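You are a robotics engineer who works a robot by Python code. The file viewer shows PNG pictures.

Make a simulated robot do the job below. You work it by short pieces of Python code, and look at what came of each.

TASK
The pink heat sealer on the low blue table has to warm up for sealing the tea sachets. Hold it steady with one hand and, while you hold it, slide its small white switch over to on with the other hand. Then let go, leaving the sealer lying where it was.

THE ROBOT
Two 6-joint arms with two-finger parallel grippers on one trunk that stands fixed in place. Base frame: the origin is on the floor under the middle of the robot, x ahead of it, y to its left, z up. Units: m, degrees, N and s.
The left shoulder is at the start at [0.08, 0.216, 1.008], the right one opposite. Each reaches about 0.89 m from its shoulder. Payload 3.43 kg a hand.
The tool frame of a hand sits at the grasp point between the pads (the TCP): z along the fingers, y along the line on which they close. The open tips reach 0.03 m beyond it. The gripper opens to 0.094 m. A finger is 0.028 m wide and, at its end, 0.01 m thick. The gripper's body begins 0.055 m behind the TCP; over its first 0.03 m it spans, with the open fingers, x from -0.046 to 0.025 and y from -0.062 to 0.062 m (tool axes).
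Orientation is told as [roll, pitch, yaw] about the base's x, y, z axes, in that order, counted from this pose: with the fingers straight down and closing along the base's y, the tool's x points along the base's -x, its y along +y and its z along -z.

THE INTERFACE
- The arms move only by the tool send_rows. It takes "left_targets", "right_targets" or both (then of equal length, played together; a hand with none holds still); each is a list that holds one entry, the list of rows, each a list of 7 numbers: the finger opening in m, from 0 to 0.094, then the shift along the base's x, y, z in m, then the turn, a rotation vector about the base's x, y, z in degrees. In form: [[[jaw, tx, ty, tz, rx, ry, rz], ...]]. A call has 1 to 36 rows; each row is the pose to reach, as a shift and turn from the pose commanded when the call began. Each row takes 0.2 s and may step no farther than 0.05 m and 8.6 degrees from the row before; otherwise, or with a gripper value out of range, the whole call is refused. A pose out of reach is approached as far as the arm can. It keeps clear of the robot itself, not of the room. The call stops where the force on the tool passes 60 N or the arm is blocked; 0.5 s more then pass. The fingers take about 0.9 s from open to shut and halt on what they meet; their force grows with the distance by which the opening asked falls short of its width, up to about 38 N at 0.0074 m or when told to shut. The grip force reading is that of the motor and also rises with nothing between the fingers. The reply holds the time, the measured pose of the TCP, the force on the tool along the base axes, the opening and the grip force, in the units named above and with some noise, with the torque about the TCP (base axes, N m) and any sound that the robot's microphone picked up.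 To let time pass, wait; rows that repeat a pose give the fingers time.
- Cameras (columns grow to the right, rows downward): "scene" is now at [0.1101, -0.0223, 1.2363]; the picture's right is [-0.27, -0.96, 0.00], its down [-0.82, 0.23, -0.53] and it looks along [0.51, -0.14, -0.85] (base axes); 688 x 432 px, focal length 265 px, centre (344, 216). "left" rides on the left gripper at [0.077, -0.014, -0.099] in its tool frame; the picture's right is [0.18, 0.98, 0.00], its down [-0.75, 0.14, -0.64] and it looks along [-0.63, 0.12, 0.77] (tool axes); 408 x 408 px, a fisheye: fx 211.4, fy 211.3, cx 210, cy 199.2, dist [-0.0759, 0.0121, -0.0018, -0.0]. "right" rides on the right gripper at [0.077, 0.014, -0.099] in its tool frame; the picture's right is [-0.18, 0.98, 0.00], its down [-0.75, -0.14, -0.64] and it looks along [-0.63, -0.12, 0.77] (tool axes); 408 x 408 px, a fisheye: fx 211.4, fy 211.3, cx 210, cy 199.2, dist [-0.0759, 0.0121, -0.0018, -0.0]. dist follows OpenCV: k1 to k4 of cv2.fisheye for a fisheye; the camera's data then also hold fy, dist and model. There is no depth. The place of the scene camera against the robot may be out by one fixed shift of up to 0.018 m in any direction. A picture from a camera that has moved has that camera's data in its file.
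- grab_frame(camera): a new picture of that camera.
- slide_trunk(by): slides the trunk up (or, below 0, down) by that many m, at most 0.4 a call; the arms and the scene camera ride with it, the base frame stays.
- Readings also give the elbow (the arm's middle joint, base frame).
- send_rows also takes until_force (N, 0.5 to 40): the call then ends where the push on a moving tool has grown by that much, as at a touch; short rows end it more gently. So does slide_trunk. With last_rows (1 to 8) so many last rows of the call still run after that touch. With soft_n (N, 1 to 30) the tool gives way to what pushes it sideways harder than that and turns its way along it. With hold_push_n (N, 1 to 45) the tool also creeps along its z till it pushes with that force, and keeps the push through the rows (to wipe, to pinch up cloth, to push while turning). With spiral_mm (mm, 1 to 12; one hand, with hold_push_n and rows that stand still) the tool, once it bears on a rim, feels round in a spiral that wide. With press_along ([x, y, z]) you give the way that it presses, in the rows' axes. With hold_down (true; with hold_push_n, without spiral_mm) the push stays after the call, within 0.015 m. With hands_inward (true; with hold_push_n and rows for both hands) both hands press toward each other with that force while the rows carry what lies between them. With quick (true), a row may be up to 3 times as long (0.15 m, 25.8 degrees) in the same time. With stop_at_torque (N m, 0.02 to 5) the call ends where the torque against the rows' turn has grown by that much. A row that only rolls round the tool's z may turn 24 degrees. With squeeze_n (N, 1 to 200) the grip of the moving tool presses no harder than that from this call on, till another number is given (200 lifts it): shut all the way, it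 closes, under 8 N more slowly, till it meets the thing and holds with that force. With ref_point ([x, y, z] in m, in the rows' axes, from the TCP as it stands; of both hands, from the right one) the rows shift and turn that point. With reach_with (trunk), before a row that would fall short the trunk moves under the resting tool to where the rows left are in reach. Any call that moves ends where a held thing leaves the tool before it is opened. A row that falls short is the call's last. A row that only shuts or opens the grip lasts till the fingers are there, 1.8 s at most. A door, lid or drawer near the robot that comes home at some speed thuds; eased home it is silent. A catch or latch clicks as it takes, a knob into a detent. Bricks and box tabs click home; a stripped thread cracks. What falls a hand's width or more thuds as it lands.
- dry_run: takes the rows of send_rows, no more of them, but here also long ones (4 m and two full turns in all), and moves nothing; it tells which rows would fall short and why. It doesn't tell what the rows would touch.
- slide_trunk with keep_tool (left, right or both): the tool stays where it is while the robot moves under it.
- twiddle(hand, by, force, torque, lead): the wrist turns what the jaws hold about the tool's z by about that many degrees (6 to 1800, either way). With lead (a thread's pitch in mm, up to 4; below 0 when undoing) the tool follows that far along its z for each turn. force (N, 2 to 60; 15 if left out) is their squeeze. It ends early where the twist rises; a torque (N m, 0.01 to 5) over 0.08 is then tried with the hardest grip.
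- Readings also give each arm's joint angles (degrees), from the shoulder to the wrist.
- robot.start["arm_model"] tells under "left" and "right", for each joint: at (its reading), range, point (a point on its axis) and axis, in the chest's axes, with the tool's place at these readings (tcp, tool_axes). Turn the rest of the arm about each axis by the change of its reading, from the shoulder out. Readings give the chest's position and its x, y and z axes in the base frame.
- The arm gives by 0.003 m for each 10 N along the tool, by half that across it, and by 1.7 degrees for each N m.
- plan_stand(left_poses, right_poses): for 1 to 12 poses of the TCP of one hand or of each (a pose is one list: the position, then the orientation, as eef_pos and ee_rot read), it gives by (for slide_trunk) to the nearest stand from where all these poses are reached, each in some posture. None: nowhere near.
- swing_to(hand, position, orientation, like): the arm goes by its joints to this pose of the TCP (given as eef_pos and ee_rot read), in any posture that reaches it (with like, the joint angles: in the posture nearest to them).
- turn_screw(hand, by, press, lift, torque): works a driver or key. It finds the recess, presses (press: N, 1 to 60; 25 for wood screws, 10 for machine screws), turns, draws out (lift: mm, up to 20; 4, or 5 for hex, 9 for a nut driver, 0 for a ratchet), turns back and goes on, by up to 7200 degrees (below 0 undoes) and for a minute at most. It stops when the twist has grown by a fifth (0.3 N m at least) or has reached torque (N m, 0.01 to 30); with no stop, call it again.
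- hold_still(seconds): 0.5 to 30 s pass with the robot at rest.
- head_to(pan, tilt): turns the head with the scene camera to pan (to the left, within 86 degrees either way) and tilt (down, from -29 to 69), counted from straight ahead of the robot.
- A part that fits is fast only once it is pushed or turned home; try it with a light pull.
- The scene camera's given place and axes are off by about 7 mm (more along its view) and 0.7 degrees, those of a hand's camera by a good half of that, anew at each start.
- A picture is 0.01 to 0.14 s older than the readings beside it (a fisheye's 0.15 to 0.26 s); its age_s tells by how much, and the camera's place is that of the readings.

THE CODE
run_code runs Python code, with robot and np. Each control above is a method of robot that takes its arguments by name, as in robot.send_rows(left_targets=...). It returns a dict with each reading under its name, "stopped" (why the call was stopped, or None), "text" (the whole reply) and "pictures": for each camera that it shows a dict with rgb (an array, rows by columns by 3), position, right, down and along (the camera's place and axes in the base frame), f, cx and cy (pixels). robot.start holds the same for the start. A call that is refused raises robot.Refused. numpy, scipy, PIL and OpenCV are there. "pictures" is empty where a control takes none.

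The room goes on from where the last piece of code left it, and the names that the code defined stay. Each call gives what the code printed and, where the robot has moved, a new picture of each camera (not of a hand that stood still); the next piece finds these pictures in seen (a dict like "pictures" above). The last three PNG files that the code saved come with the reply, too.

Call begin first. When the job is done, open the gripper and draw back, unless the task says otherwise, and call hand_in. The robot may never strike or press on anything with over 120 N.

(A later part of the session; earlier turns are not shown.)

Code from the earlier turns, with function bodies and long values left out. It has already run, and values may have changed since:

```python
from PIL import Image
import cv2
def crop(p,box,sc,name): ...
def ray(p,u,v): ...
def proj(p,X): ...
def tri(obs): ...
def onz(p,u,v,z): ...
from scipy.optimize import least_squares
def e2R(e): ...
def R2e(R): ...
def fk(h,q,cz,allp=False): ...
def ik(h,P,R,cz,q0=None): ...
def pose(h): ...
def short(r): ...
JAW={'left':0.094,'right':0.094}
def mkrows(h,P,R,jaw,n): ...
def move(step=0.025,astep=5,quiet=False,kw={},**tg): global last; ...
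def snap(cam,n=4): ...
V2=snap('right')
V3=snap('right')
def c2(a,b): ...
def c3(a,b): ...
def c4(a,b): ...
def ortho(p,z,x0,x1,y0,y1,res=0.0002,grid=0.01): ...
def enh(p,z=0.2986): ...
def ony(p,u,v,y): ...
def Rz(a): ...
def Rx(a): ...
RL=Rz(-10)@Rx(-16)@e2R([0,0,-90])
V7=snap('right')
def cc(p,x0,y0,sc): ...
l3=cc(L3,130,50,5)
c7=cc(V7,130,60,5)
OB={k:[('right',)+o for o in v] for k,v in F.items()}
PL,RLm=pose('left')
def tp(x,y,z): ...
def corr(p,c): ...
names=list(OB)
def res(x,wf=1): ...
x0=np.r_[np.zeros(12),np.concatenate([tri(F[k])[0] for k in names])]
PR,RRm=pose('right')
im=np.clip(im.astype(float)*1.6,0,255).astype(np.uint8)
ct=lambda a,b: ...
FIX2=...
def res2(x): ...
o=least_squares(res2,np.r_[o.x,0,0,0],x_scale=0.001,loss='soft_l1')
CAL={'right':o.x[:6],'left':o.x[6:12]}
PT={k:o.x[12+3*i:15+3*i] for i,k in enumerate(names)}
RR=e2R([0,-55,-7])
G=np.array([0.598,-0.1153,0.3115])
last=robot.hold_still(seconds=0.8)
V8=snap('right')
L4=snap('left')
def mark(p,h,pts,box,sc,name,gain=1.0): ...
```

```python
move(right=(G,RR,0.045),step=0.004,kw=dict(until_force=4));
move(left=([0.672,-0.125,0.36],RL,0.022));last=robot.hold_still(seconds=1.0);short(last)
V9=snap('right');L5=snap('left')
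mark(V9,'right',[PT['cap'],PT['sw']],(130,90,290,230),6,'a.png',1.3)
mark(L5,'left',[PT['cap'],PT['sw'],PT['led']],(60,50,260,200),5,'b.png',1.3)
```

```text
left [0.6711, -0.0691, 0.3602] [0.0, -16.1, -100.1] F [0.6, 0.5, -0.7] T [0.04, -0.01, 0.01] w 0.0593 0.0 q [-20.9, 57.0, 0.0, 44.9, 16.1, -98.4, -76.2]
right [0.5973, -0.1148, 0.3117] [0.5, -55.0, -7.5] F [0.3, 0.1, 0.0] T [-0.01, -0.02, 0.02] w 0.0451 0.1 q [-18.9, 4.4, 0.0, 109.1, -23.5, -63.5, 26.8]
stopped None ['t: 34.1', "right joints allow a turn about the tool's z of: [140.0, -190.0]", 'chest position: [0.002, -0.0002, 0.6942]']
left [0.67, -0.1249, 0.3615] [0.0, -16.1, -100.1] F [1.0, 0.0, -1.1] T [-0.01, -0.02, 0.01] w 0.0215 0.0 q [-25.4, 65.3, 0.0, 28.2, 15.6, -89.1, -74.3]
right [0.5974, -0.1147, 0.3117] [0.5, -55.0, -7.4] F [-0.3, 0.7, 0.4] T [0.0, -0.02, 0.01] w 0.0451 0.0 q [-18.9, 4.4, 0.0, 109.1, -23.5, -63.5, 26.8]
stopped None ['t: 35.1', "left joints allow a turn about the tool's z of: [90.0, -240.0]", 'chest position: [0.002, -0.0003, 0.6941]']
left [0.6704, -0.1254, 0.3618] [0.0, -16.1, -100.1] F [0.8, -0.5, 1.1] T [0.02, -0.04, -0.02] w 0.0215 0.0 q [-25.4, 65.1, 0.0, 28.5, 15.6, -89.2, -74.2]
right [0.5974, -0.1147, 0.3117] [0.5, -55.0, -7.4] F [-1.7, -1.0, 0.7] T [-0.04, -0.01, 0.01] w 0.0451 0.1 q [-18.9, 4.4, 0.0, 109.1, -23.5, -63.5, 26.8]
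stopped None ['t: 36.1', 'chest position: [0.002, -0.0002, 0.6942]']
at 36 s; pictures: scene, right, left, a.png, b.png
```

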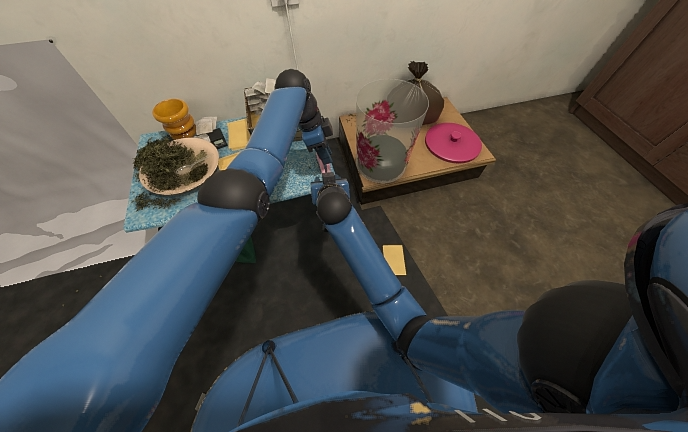

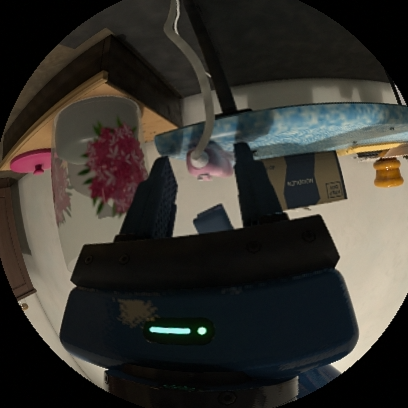

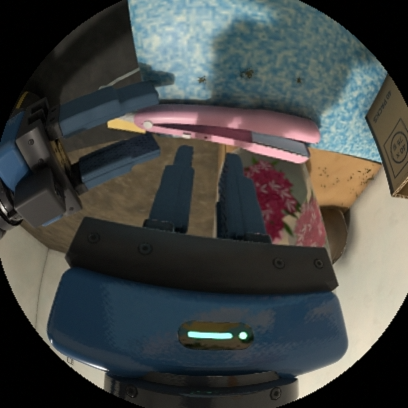

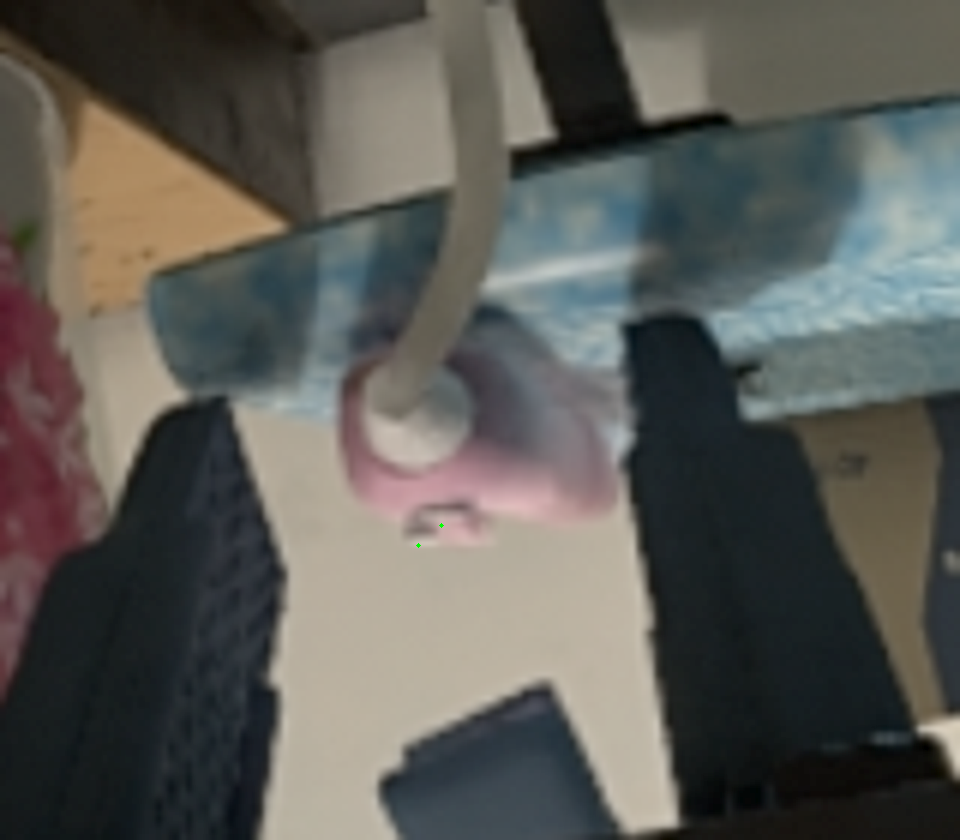

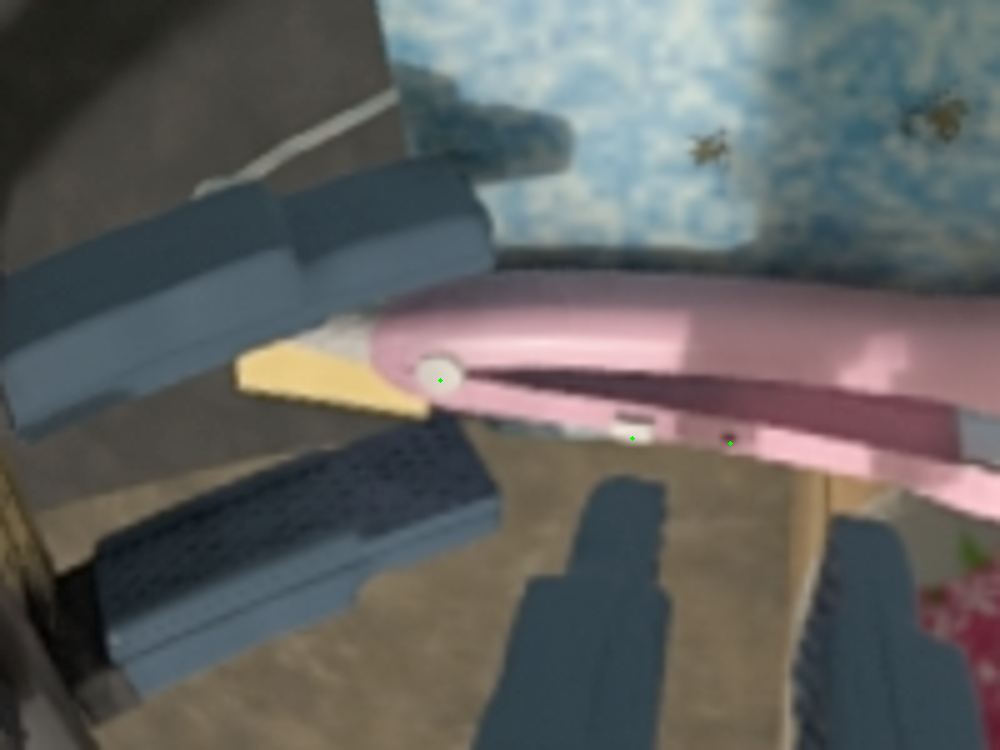

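```python
U=PT['led']-PT['sw'];U[2]=0;U/=np.linalg.norm(U);print(U,np.degrees(np.arctan2(U[1],U[0])))
U=np.array([np.cos(np.radians(10.3)),-np.sin(np.radians(10.3)),0]);N=np.array([-U[1],U[0],0])
WL=0.02
TIP=np.array([0.014,-(WL/2+0.001),0.028])
def tcp_for(C): return C-RL@TIP
C0=np.array([*PT['sw'][:2],0.302])-0.0055*U+0.003*N
for d in(0,0.010):
    P=tcp_for(C0+d*U);print(P,ik('left',P,RL,0.6942,last['left_joint angles']))
    print(robot.dry_run(left_targets=[mkrows('left',P,RL,WL,4)])['text'])
move(right=(G+[0.001,-0.0002,-0.0012],RR,0.045),step=0.001,kw=dict(until_force=4))
JAW['right']=0.0
last=robot.send_rows(right_targets=[[[0,0,0,0,0,0,0]]*6],squeeze_n=18);short(last)
last=robot.hold_still(seconds=1.0);short(last)
V10=snap('right');L6=snap('left')
mark(V10,'right',[PT['cap'],PT['sw']],(130,90,290,230),6,'a.png',1.3)
mark(L6,'left',[PT['cap'],PT['sw'],PT['led']],(90,50,340,200),5,'b.png',1.3)
```

```text
[ 0.9867 -0.1626  0.    ] -9.359831950495595
[ 0.6543 -0.1332  0.3328] (array([-26.6,  60.8,   0. ,  32.7,  15.3, -88.9, -73. ]), 0.0)
every row is in reach
[ 0.6641 -0.135   0.3328] (array([-26.4,  67.2,   0. ,  19.5,  15.5, -82.4, -75.1]), 0.0)
every row is in reach
left [0.6705, -0.1254, 0.3617] [0.0, -16.1, -100.1] F [-0.1, -0.1, 0.3] T [-0.02, 0.03, 0.01] w 0.0215 0.1 q [-25.4, 65.1, 0.0, 28.5, 15.6, -89.2, -74.3]
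right [0.5993, -0.1166, 0.31] [-0.4, -54.9, -6.7] F [-0.2, 0.6, -0.4] T [0.0, 0.0, 0.04] w 0.0451 0.1 q [-18.9, 4.8, 0.0, 108.6, -23.7, -63.5, 26.5]
stopped None ['t: 37.0', "right joints allow a turn about the tool's z of: [140.0, -190.0]", 'chest position: [0.002, -0.0002, 0.6942]']
left [0.6704, -0.1254, 0.3619] [0.0, -16.1, -100.1] F [0.4, -0.2, -0.5] T [0.02, 0.03, 0.03] w 0.0215 0.2 q [-25.4, 65.1, 0.0, 28.5, 15.6, -89.2, -74.3]
right [0.5994, -0.1165, 0.31] [-0.6, -55.2, -6.5] F [-0.2, -0.2, 1.5] T [-0.03, -0.03, 0.0] w 0.0233 18.6 q [-19.0, 4.7, 0.0, 108.5, -24.0, -63.1, 26.7]
stopped None ['t: 40.2', "right joints allow a turn about the tool's z of: [140.0, -190.0]", 'chest position: [0.0019, -0.0002, 0.6942]']
left [0.6704, -0.1254, 0.3619] [0.0, -16.1, -100.1] F [0.5, 0.5, 0.8] T [0.01, -0.04, 0.02] w 0.0215 0.1 q [-25.4, 65.1, 0.0, 28.5, 15.6, -89.2, -74.3]
right [0.5994, -0.1165, 0.31] [-0.6, -55.2, -6.5] F [0.2, -0.2, 1.2] T [-0.02, 0.0, -0.01] w 0.0233 18.3 q [-19.0, 4.7, 0.0, 108.5, -24.0, -63.1, 26.7]
stopped None ['t: 41.2', 'chest position: [0.0019, -0.0002, 0.6942]']
at 41 s; pictures: scene, right, a.png, b.png
```

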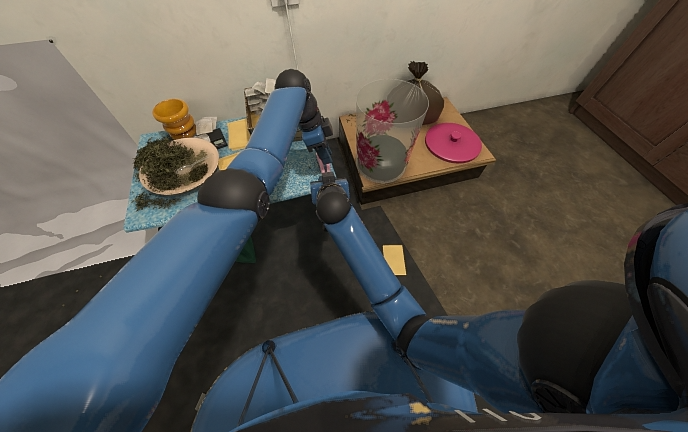

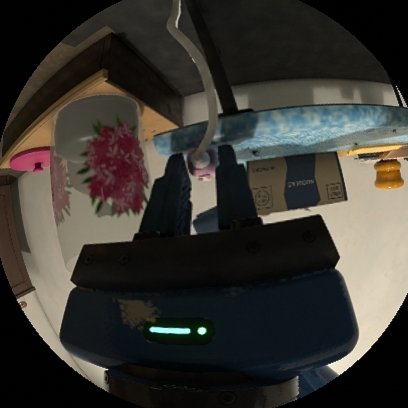

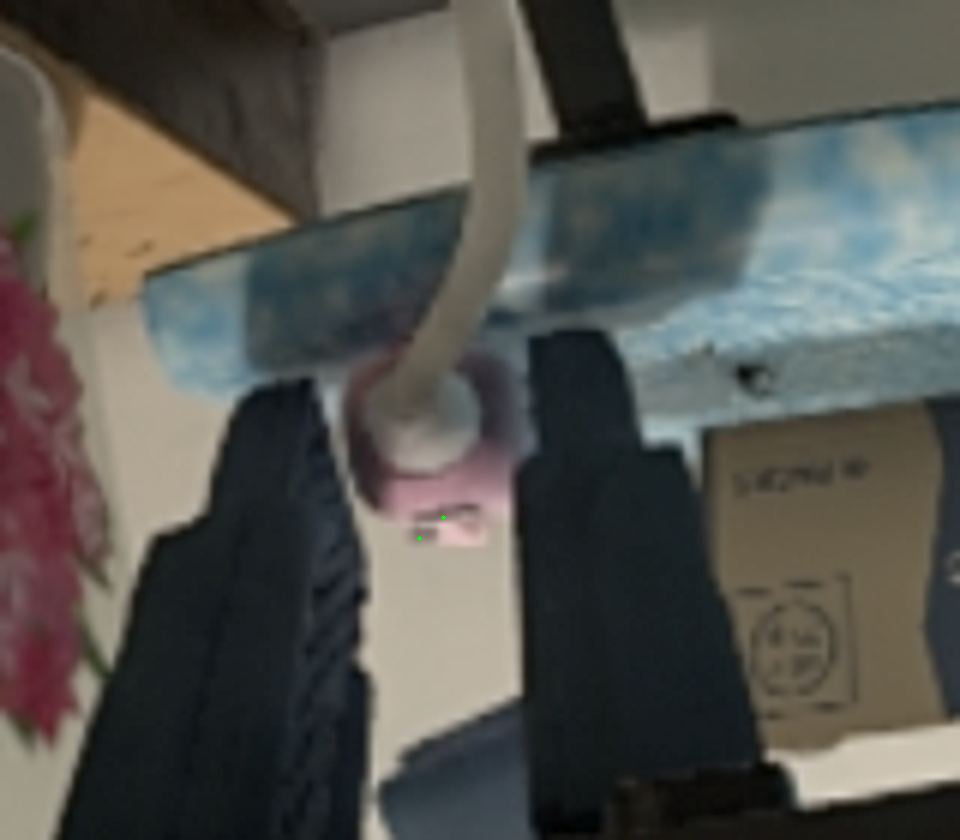

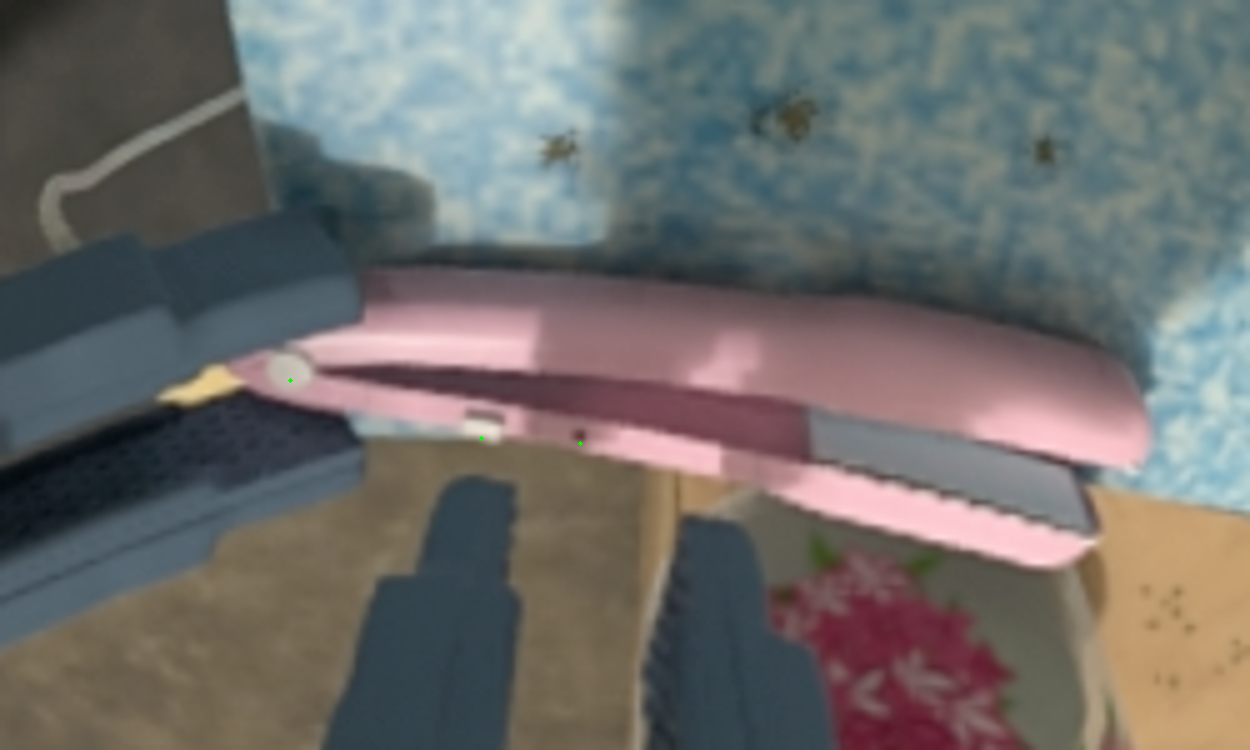

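```python
def step(h,d,n=1,hold=2,**kw):
    global last
    d=np.array(d,float)
    rows=[[JAW[h]]+list(map(float,d*(i+1)/n))+[0,0,0] for i in range(n)];rows+=[rows[-1]]*hold
    last=robot.send_rows(**{h+'_targets':[rows]},**kw);return last
def corner():
    P,R=pose('left');return P+R@np.array([0.014,-(last['left_gripper_width']/2+0.001),0.028])
WL=JAW['left'];print(WL)
TIP=np.array([0.014,-(0.0215/2+0.001),0.028])
C0=np.array([0.6493,-0.1288,0.302])-0.0055*U+0.003*N
move(left=(tcp_for(C0+[0,0,0.007]),RL),step=0.004,kw=dict(until_force=3));last=robot.hold_still(seconds=0.6);short(last)
print('corner',corner(),'want',C0)
def look(extra=[]):
    global VR,VL
    VR=snap('right');VL=snap('left')
    mark(VR,'right',extra,(175,145,235,205),14,'a.png',1.6)
    mark(VL,'left',extra,(140,105,260,185),9,'b.png',1.5)
look([corner()])
```

```text
0.022
left [0.6538, -0.1349, 0.3388] [0.1, -15.7, -100.1] F [-0.4, 0.1, 0.1] T [0.06, 0.03, 0.01] w 0.0215 0.1 q [-26.8, 60.6, 0.0, 33.9, 15.0, -89.8, -72.6]
right [0.5994, -0.1165, 0.31] [-0.6, -55.2, -6.5] F [-0.7, 0.0, 0.8] T [-0.03, -0.04, 0.02] w 0.0233 18.3 q [-19.0, 4.7, 0.0, 108.5, -24.0, -63.1, 26.7]
stopped None ['t: 43.0', "left joints allow a turn about the tool's z of: [100.0, -240.0]", 'chest position: [0.0019, -0.0002, 0.6942]']
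left [0.6541, -0.1349, 0.3391] [0.1, -15.7, -100.1] F [0.5, 0.7, -0.2] T [0.01, -0.01, 0.01] w 0.0215 0.0 q [-26.8, 60.7, 0.0, 33.8, 15.0, -89.7, -72.6]
right [0.5994, -0.1165, 0.31] [-0.6, -55.2, -6.5] F [-0.2, 0.6, 2.0] T [0.0, -0.04, 0.02] w 0.0233 18.5 q [-19.0, 4.7, 0.0, 108.5, -24.0, -63.1, 26.7]
stopped None ['t: 43.6', 'chest position: [0.0019, -0.0002, 0.6942]']
corner [ 0.6436 -0.127   0.3083] want [ 0.6444 -0.1249  0.302 ]
at 44 s; pictures: scene, left, a.png, b.png
```

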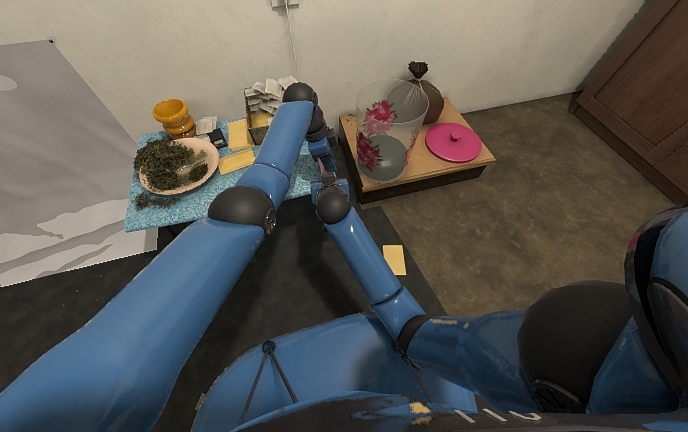

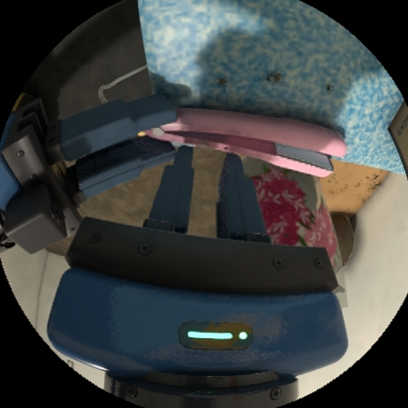

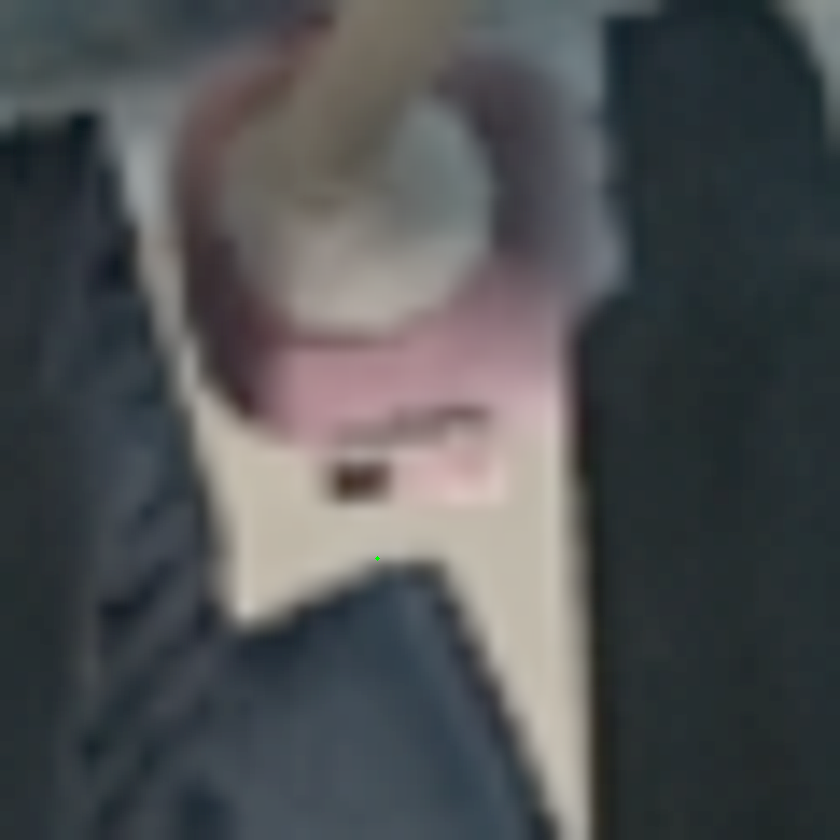

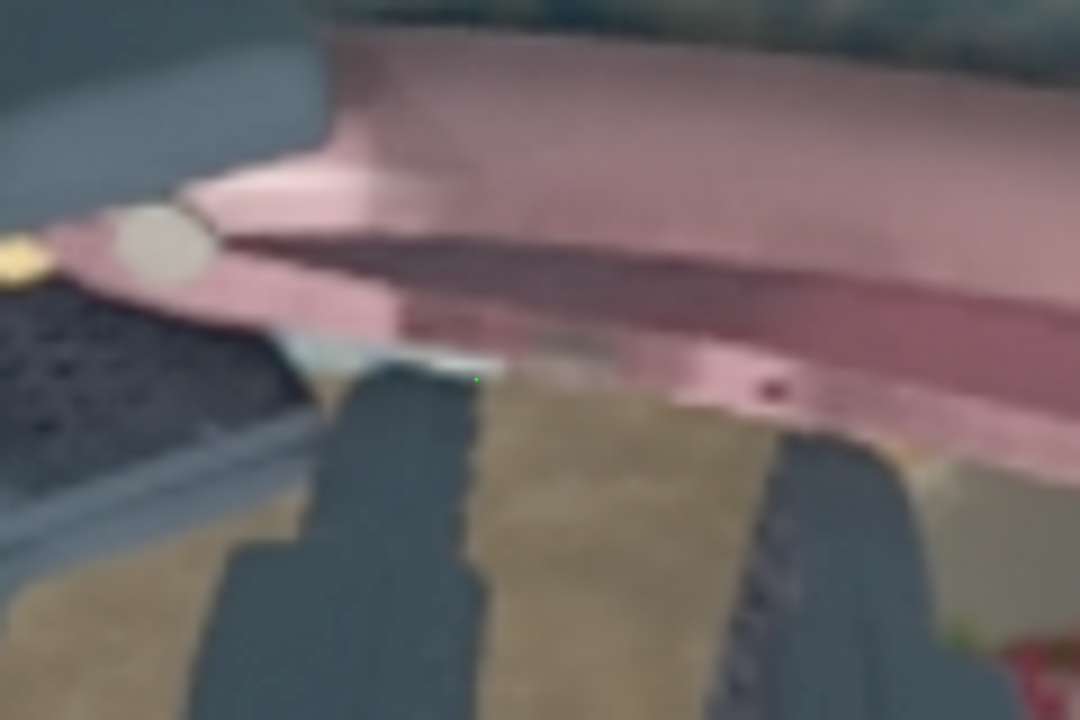

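```python
step('left',0.0015*U+0.0003*N+[0,0,-0.0045],n=6,hold=3,until_force=2.5);short(last)
last=robot.hold_still(seconds=0.8);short(last);print(corner())
look([corner()])
```

```text
left [0.6566, -0.1346, 0.3349] [0.1, -15.7, -100.1] F [-0.2, -0.1, -0.7] T [-0.02, -0.01, 0.0] w 0.0215 0.1 q [-26.7, 61.6, 0.0, 30.9, 15.0, -88.0, -73.3]
right [0.5994, -0.1165, 0.31] [-0.6, -55.2, -6.5] F [0.6, 0.3, 1.0] T [0.02, -0.02, 0.02] w 0.0233 17.6 q [-19.0, 4.7, 0.0, 108.5, -24.0, -63.1, 26.7]
stopped None ['t: 45.6', "left joints allow a turn about the tool's z of: [100.0, -240.0]", 'chest position: [0.0019, -0.0002, 0.6942]']
left [0.6566, -0.1346, 0.3349] [0.1, -15.7, -100.1] F [0.0, -0.8, -0.9] T [0.0, 0.01, 0.02] w 0.0215 0.1 q [-26.7, 61.6, 0.0, 31.0, 15.0, -88.0, -73.2]
right [0.5994, -0.1165, 0.31] [-0.6, -55.2, -6.5] F [0.3, -0.4, 1.2] T [0.0, -0.02, 0.03] w 0.0233 18.4 q [-19.0, 4.7, 0.0, 108.5, -24.0, -63.1, 26.7]
stopped None ['t: 46.4', 'chest position: [0.0019, -0.0002, 0.6942]']
[ 0.6461 -0.1267  0.3041]
at 46 s; pictures: scene, left, a.png, b.png
```

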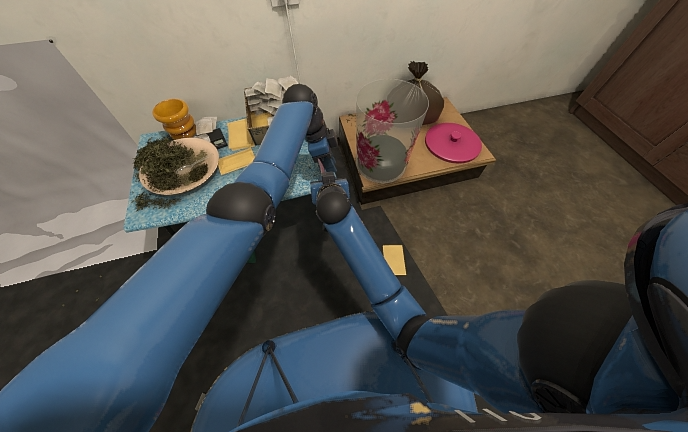

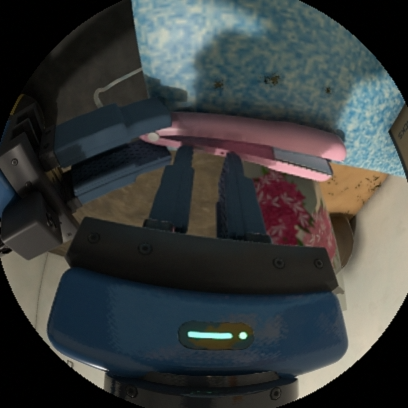

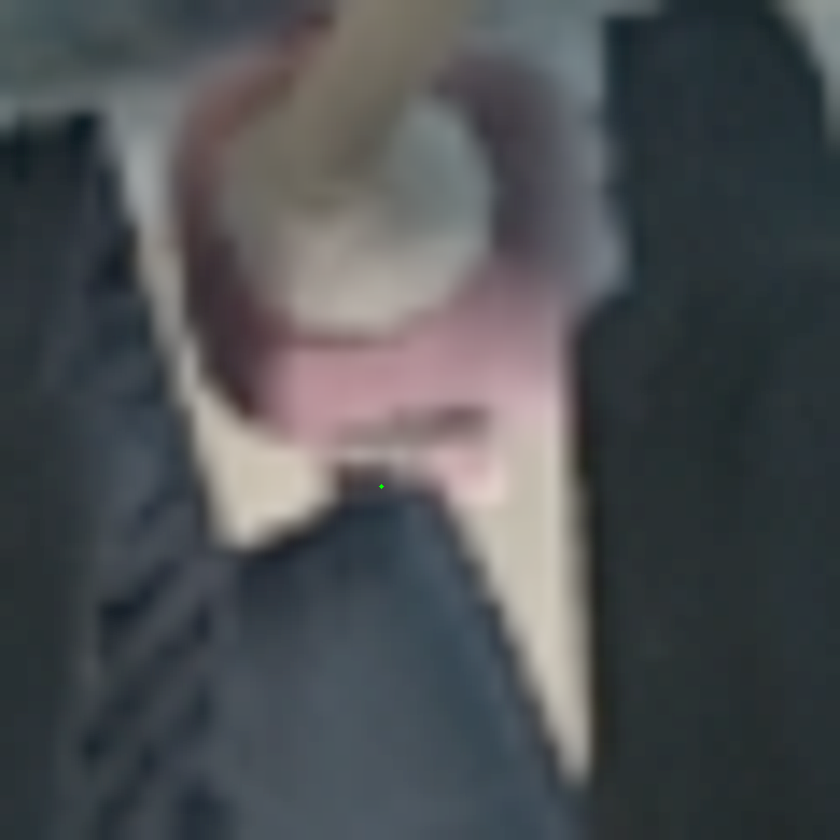

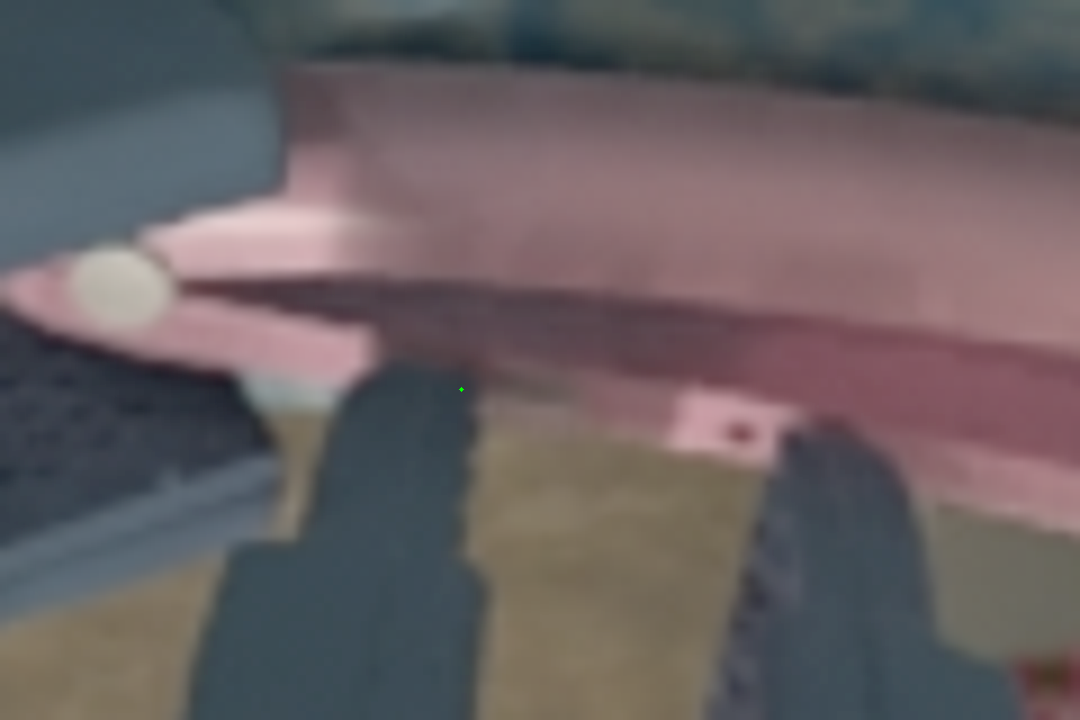

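```python
def brief():
    print('corner',corner(),'FL',last['left_force'],'FR',last['right_force'],'wR',last['right_gripper_width'],last['stopped'],[l for l in last['text'].split('\n') if 'sound' in l.lower() or 'click' in l.lower() or 'heard' in l.lower()])
step('left',-0.0008*U+[0,0,-0.0008],n=2,hold=5);brief()
for i in range(6):
    step('left',[0,0,-0.0005],n=1,hold=6);brief()
    if last['left_force'][2]>1.2: break
look([corner()])
```

```text
corner [ 0.6461 -0.1267  0.3041] FL [0.2, -0.2, -0.3] FR [0.4, 0.0, 0.9] wR 0.0233 None []
corner [ 0.646  -0.1248  0.3037] FL [0.0, -0.7, 0.6] FR [0.4, 0.4, 1.0] wR 0.0233 None []
corner [ 0.646  -0.1248  0.3037] FL [0.1, 0.3, -0.5] FR [0.0, -0.4, 0.9] wR 0.0233 None []
corner [ 0.646  -0.1251  0.3032] FL [-0.8, 0.0, 2.9] FR [0.1, -1.0, 1.2] wR 0.0233 None []
at 52 s; pictures: scene, a.png, b.png
```

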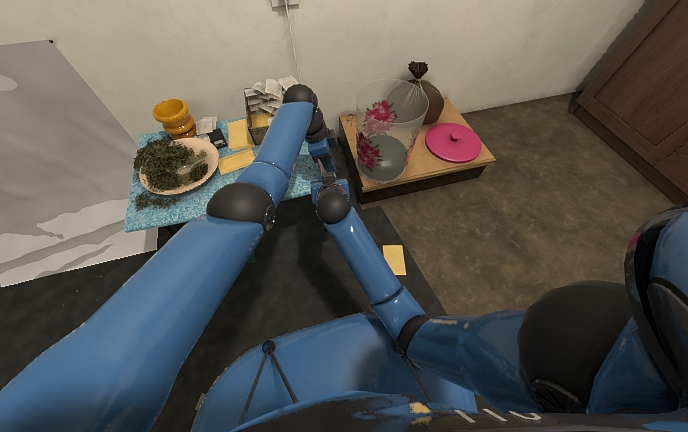

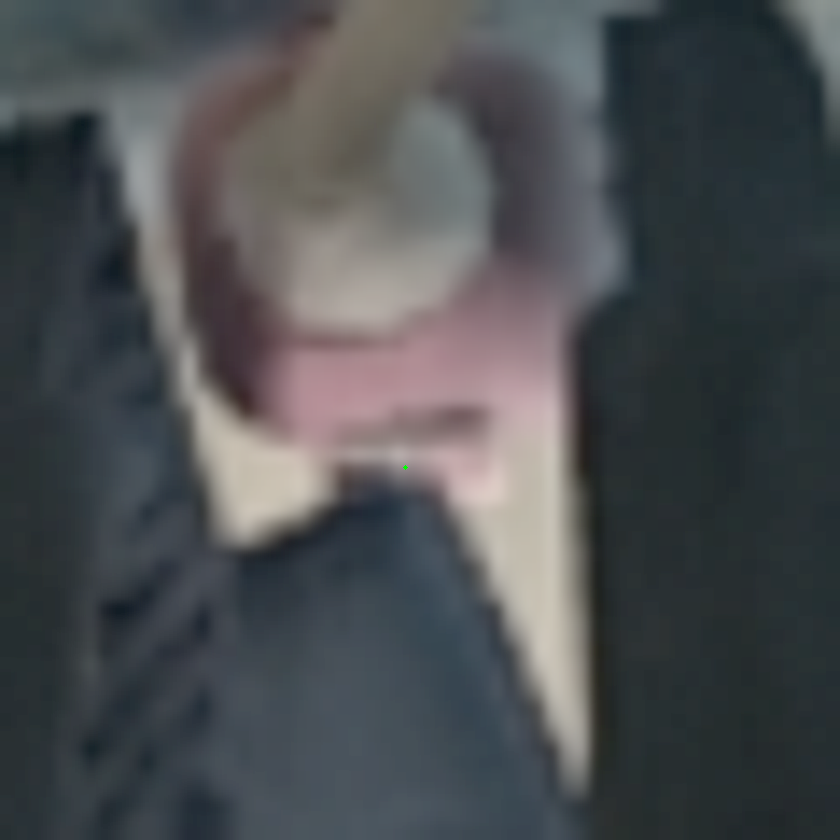

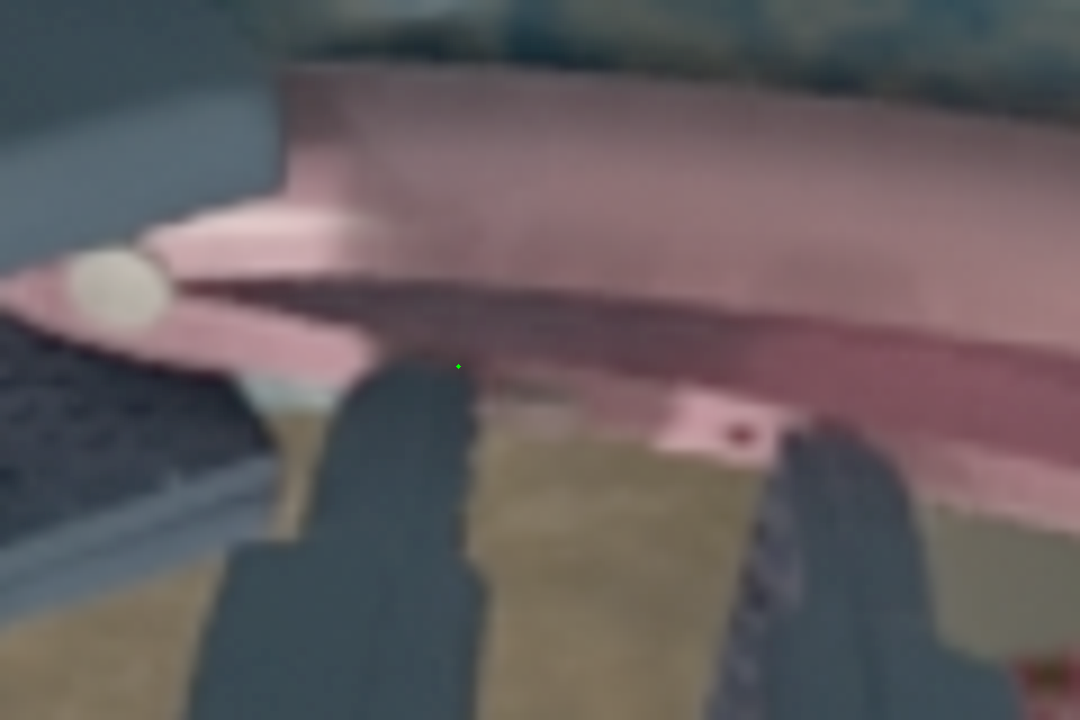

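```python
VR0,VL0=VR,VL
step('left',[0,0,0.0025],n=2,hold=3);brief()
step('left',-0.002*U,n=2,hold=3);brief()
step('left',[0,0,-0.0015],n=2,hold=5);brief()
for i in range(8):
    if last['left_force'][2]>1.5: break
    step('left',[0,0,-0.0005],n=1,hold=6);brief()
look([corner()])
```

```text
corner [ 0.646  -0.1248  0.3047] FL [0.0, 0.0, -0.3] FR [0.0, -0.7, 0.0] wR 0.0233 None []
corner [ 0.6434 -0.1255  0.3045] FL [0.6, -0.1, 0.4] FR [-0.4, -0.2, 1.2] wR 0.0233 None []
corner [ 0.6441 -0.1243  0.3051] FL [0.3, 0.3, -0.3] FR [0.8, -0.2, 0.8] wR 0.0233 None []
corner [ 0.6441 -0.1243  0.305 ] FL [-0.6, 0.2, 0.7] FR [0.2, 0.0, 0.3] wR 0.0233 None []
corner [ 0.6444 -0.1244  0.3049] FL [-1.7, 0.2, 2.7] FR [1.0, 0.6, 1.0] wR 0.0233 None []
at 59 s; pictures: scene, a.png, b.png
```

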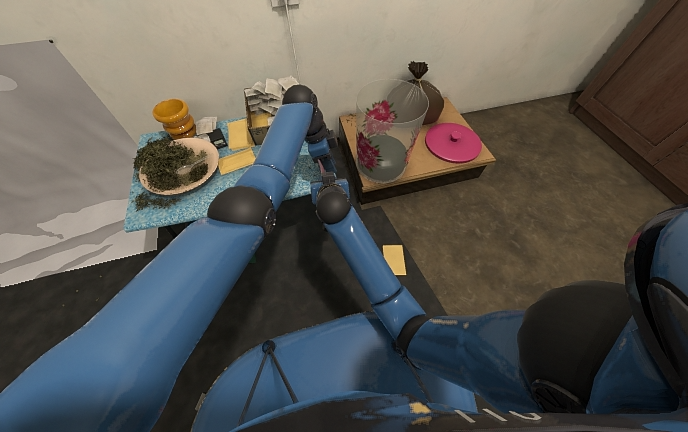

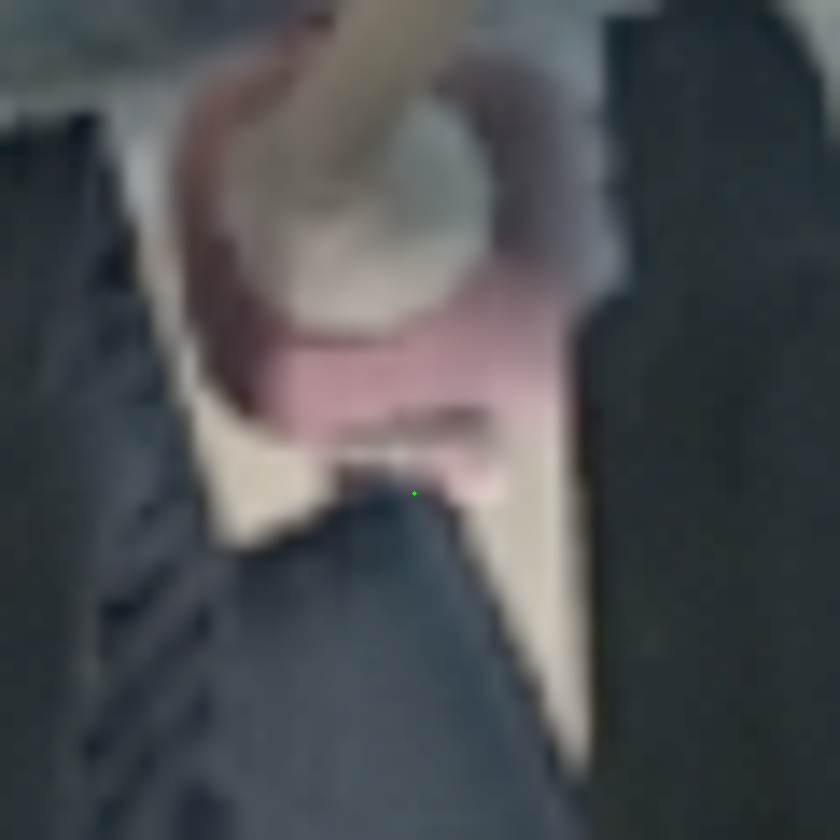

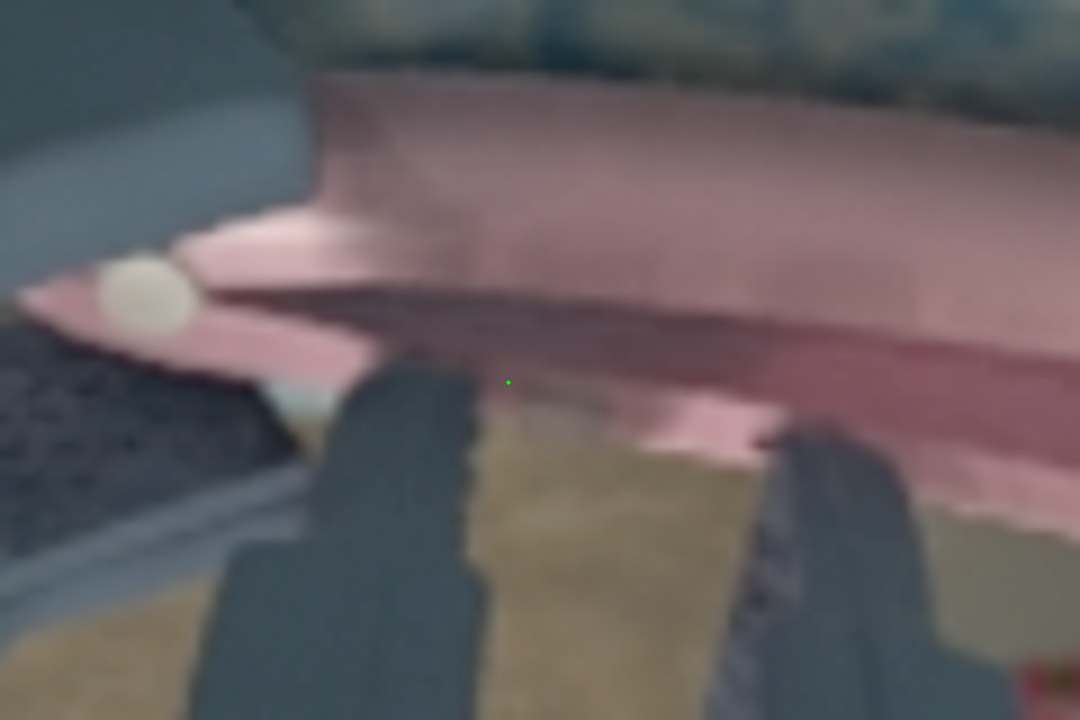

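```python
def extra(): return [l for l in last['text'].split('\n') if not l.startswith(('left','right_','chest','head pan','trunk travel','t:'))]
strip=[]
def tile():
    p=snap('left',2);im=np.array(Image.fromarray(p['rgb']).crop((140,125,250,165)).resize((660,240),Image.BICUBIC))
    strip.append(np.clip(255*(im/255.)**(1/1.4),0,255).astype(np.uint8))
tile()
for i in range(7):
    step('left',0.0009*U,n=1,hold=4);print(i,corner(),last['left_force'],last['right_force'],extra());tile()
    if -np.dot(last['left_force'],U)>9: break
while len(strip)%2: strip.append(strip[-1]*0)
Image.fromarray(np.vstack([np.hstack(strip[i:i+2]) for i in range(0,len(strip),2)])).save('c.png')
```

```text
0 [ 0.6444 -0.1244  0.3049] [-0.8, 0.7, 3.3] [-0.3, 1.3, 0.9] []
1 [ 0.645  -0.1251  0.3039] [-1.4, 0.6, 3.1] [0.0, 0.3, 1.0] []
2 [ 0.6464 -0.1256  0.3034] [-1.2, 0.3, 2.5] [0.7, -0.7, 0.7] []
3 [ 0.6464 -0.1256  0.3034] [-2.0, 0.7, 2.6] [0.4, -0.3, 0.7] []
4 [ 0.6469 -0.1255  0.3038] [-2.9, 0.5, 3.6] [2.3, 0.0, 0.5] []
5 [ 0.6461 -0.126   0.3043] [-3.7, 0.7, 4.3] [3.9, -0.8, 0.2] []
6 [ 0.6466 -0.1261  0.3043] [-6.8, 1.9, 5.4] [4.7, -1.7, -0.2] []
at 67 s; pictures: scene, left, c.png
```

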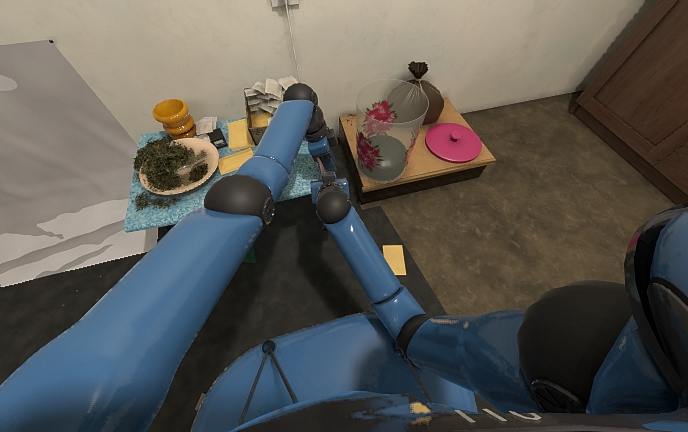

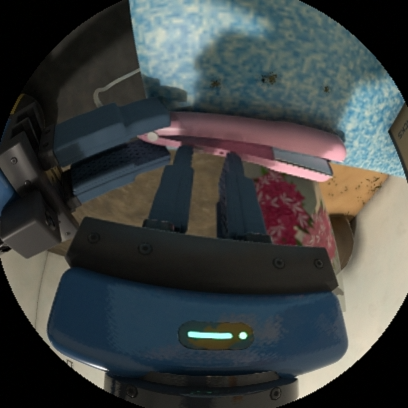

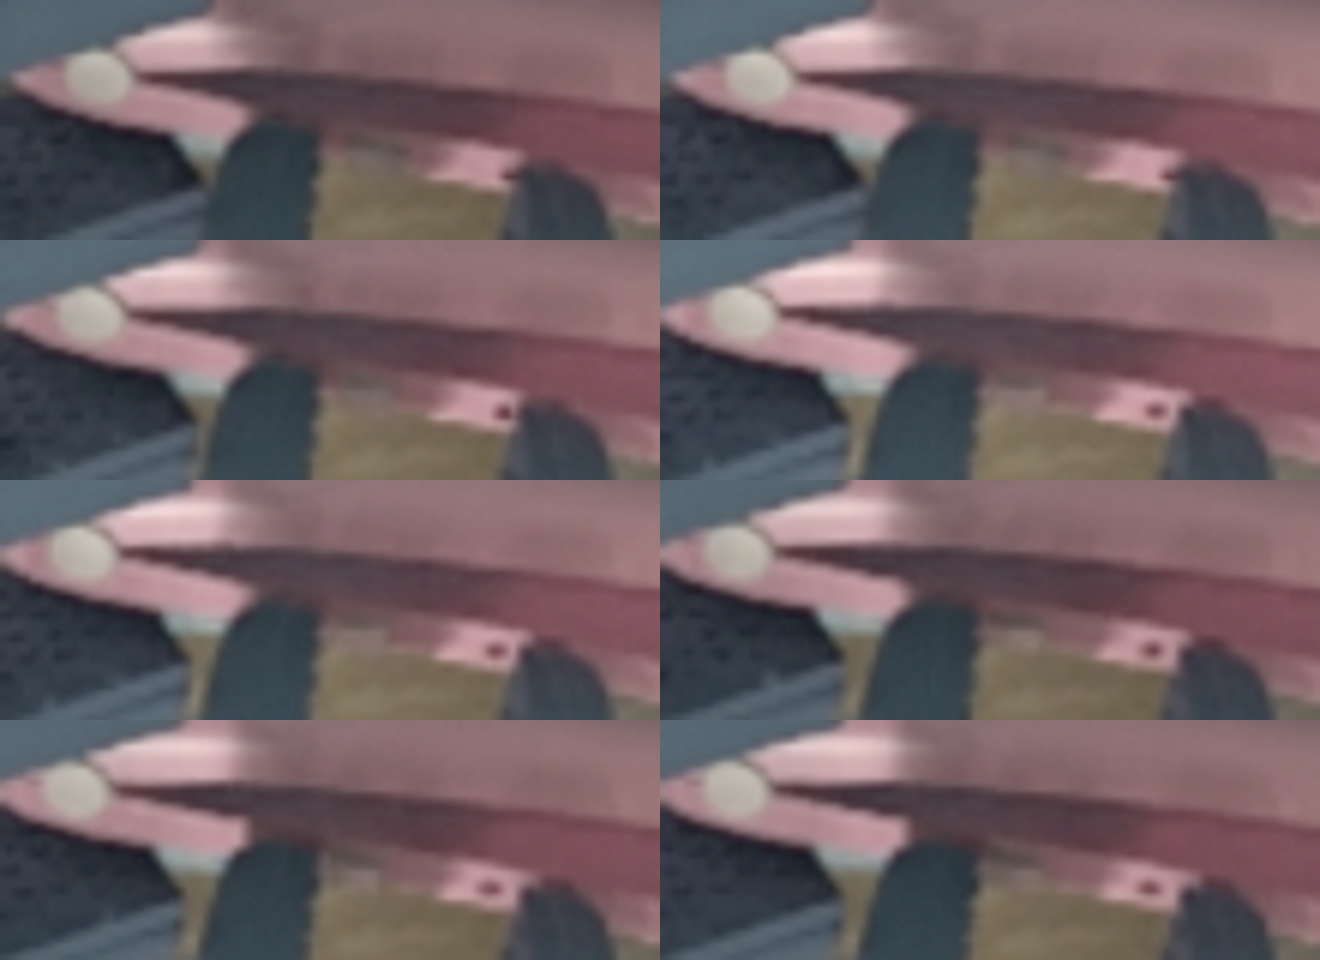

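```python
strip=[];tile()
for i in range(5):
    step('left',0.0008*U+[0,0,0.0001],n=1,hold=4);print(i,corner(),last['left_force'],last['right_force'],last['left_gripper_width'],extra());tile()
    if -np.dot(last['left_force'],U)>10.5: break
while len(strip)%2: strip.append(strip[-1]*0)
Image.fromarray(np.vstack([np.hstack(strip[i:i+2]) for i in range(0,len(strip),2)])).save('c.png')
```

```text
0 [ 0.6483 -0.1262  0.3022] [-5.8, 1.0, 4.9] [5.7, -2.2, 0.8] 0.0218 []
1 [ 0.6496 -0.1262  0.3033] [-8.9, 0.9, 5.2] [7.5, -2.6, 0.7] 0.0221 []
2 [ 0.6498 -0.1262  0.3034] [-8.5, 1.0, 4.3] [7.3, -2.1, 0.1] 0.0222 []
3 [ 0.6495 -0.126   0.3033] [-10.7, 1.0, 4.1] [10.0, -2.2, 1.1] 0.0227 []
at 71 s; pictures: scene, c.png
```

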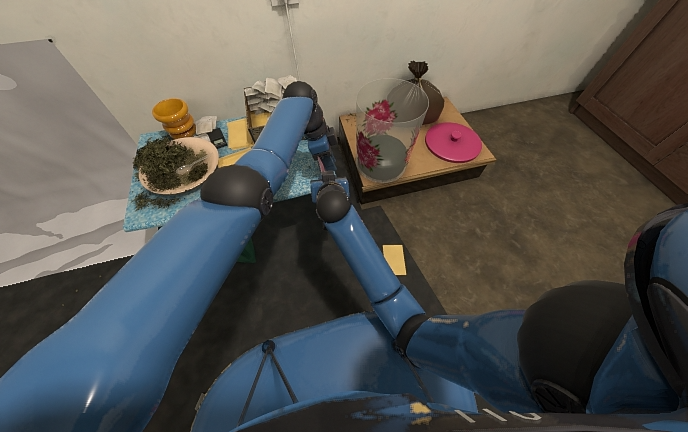

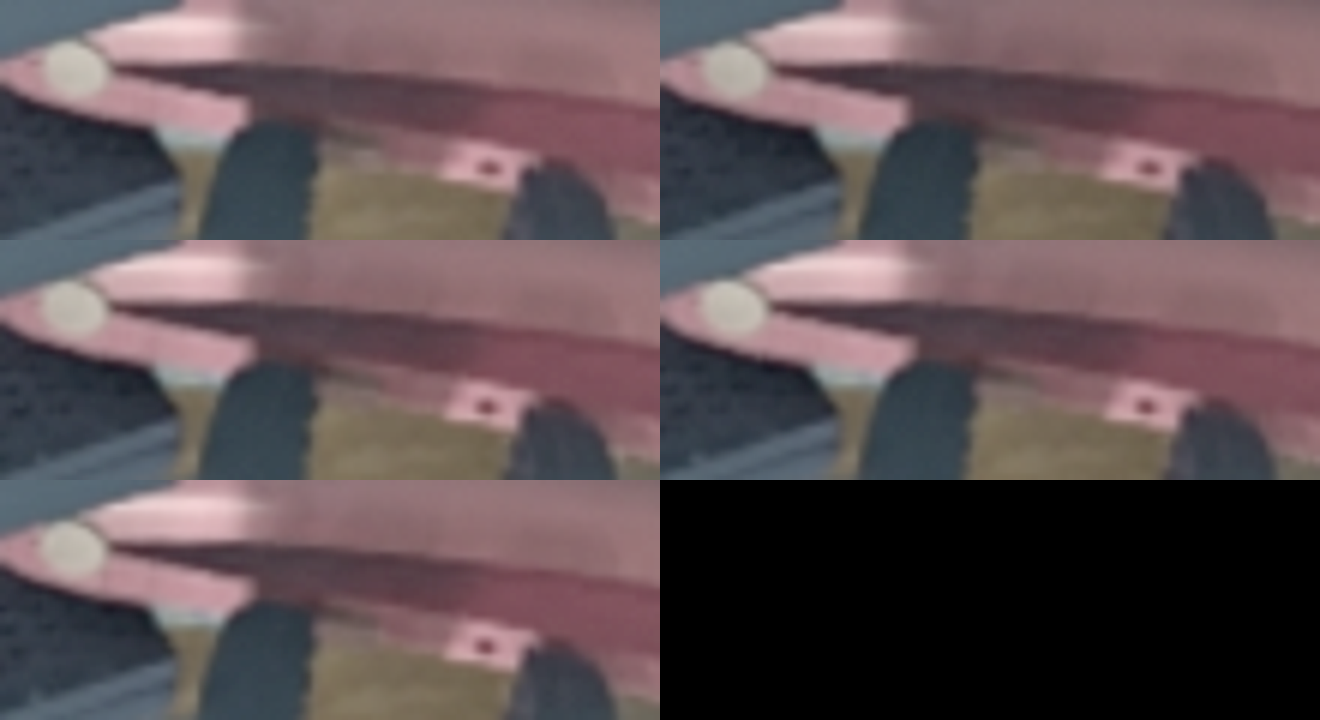

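```python
step('left',-0.006*U,n=4,hold=3);brief()
step('left',[0,0,0.012],n=4,hold=2);brief()
step('left',0.008*U+[0,0,0.006],n=3,hold=4);short(last)
VL=snap('left',6);VR=snap('right')
mark(VL,'left',[],(120,95,260,175),8,'b.png',1.3)
mark(VR,'right',[],(175,145,235,205),14,'a.png',1.6)
```

```text
corner [ 0.6469 -0.1259  0.304 ] FL [-1.0, -0.4, 1.6] FR [1.3, 0.4, 1.0] wR 0.0233 None []
corner [ 0.6482 -0.1244  0.315 ] FL [-0.3, -0.6, 0.3] FR [0.8, 0.1, 1.1] wR 0.0233 None []
left [0.665, -0.134, 0.352] [0.0, -15.7, -100.0] F [0.2, 0.5, -0.1] T [0.04, 0.02, -0.01] w 0.0216 0.1 q [-26.4, 65.3, 0.0, 26.7, 15.1, -87.5, -73.6]
right [0.5999, -0.116, 0.3111] [-0.5, -55.4, -6.6] F [0.3, -0.1, 0.6] T [-0.01, -0.01, -0.02] w 0.0233 17.6 q [-18.9, 4.7, 0.0, 108.9, -23.9, -63.3, 26.5]
stopped None ['t: 75.5', "left joints allow a turn about the tool's z of: [90.0, -250.0]", 'chest position: [0.0005, 0.0006, 0.6914]']
at 76 s; pictures: scene, right, left, b.png, a.png
```

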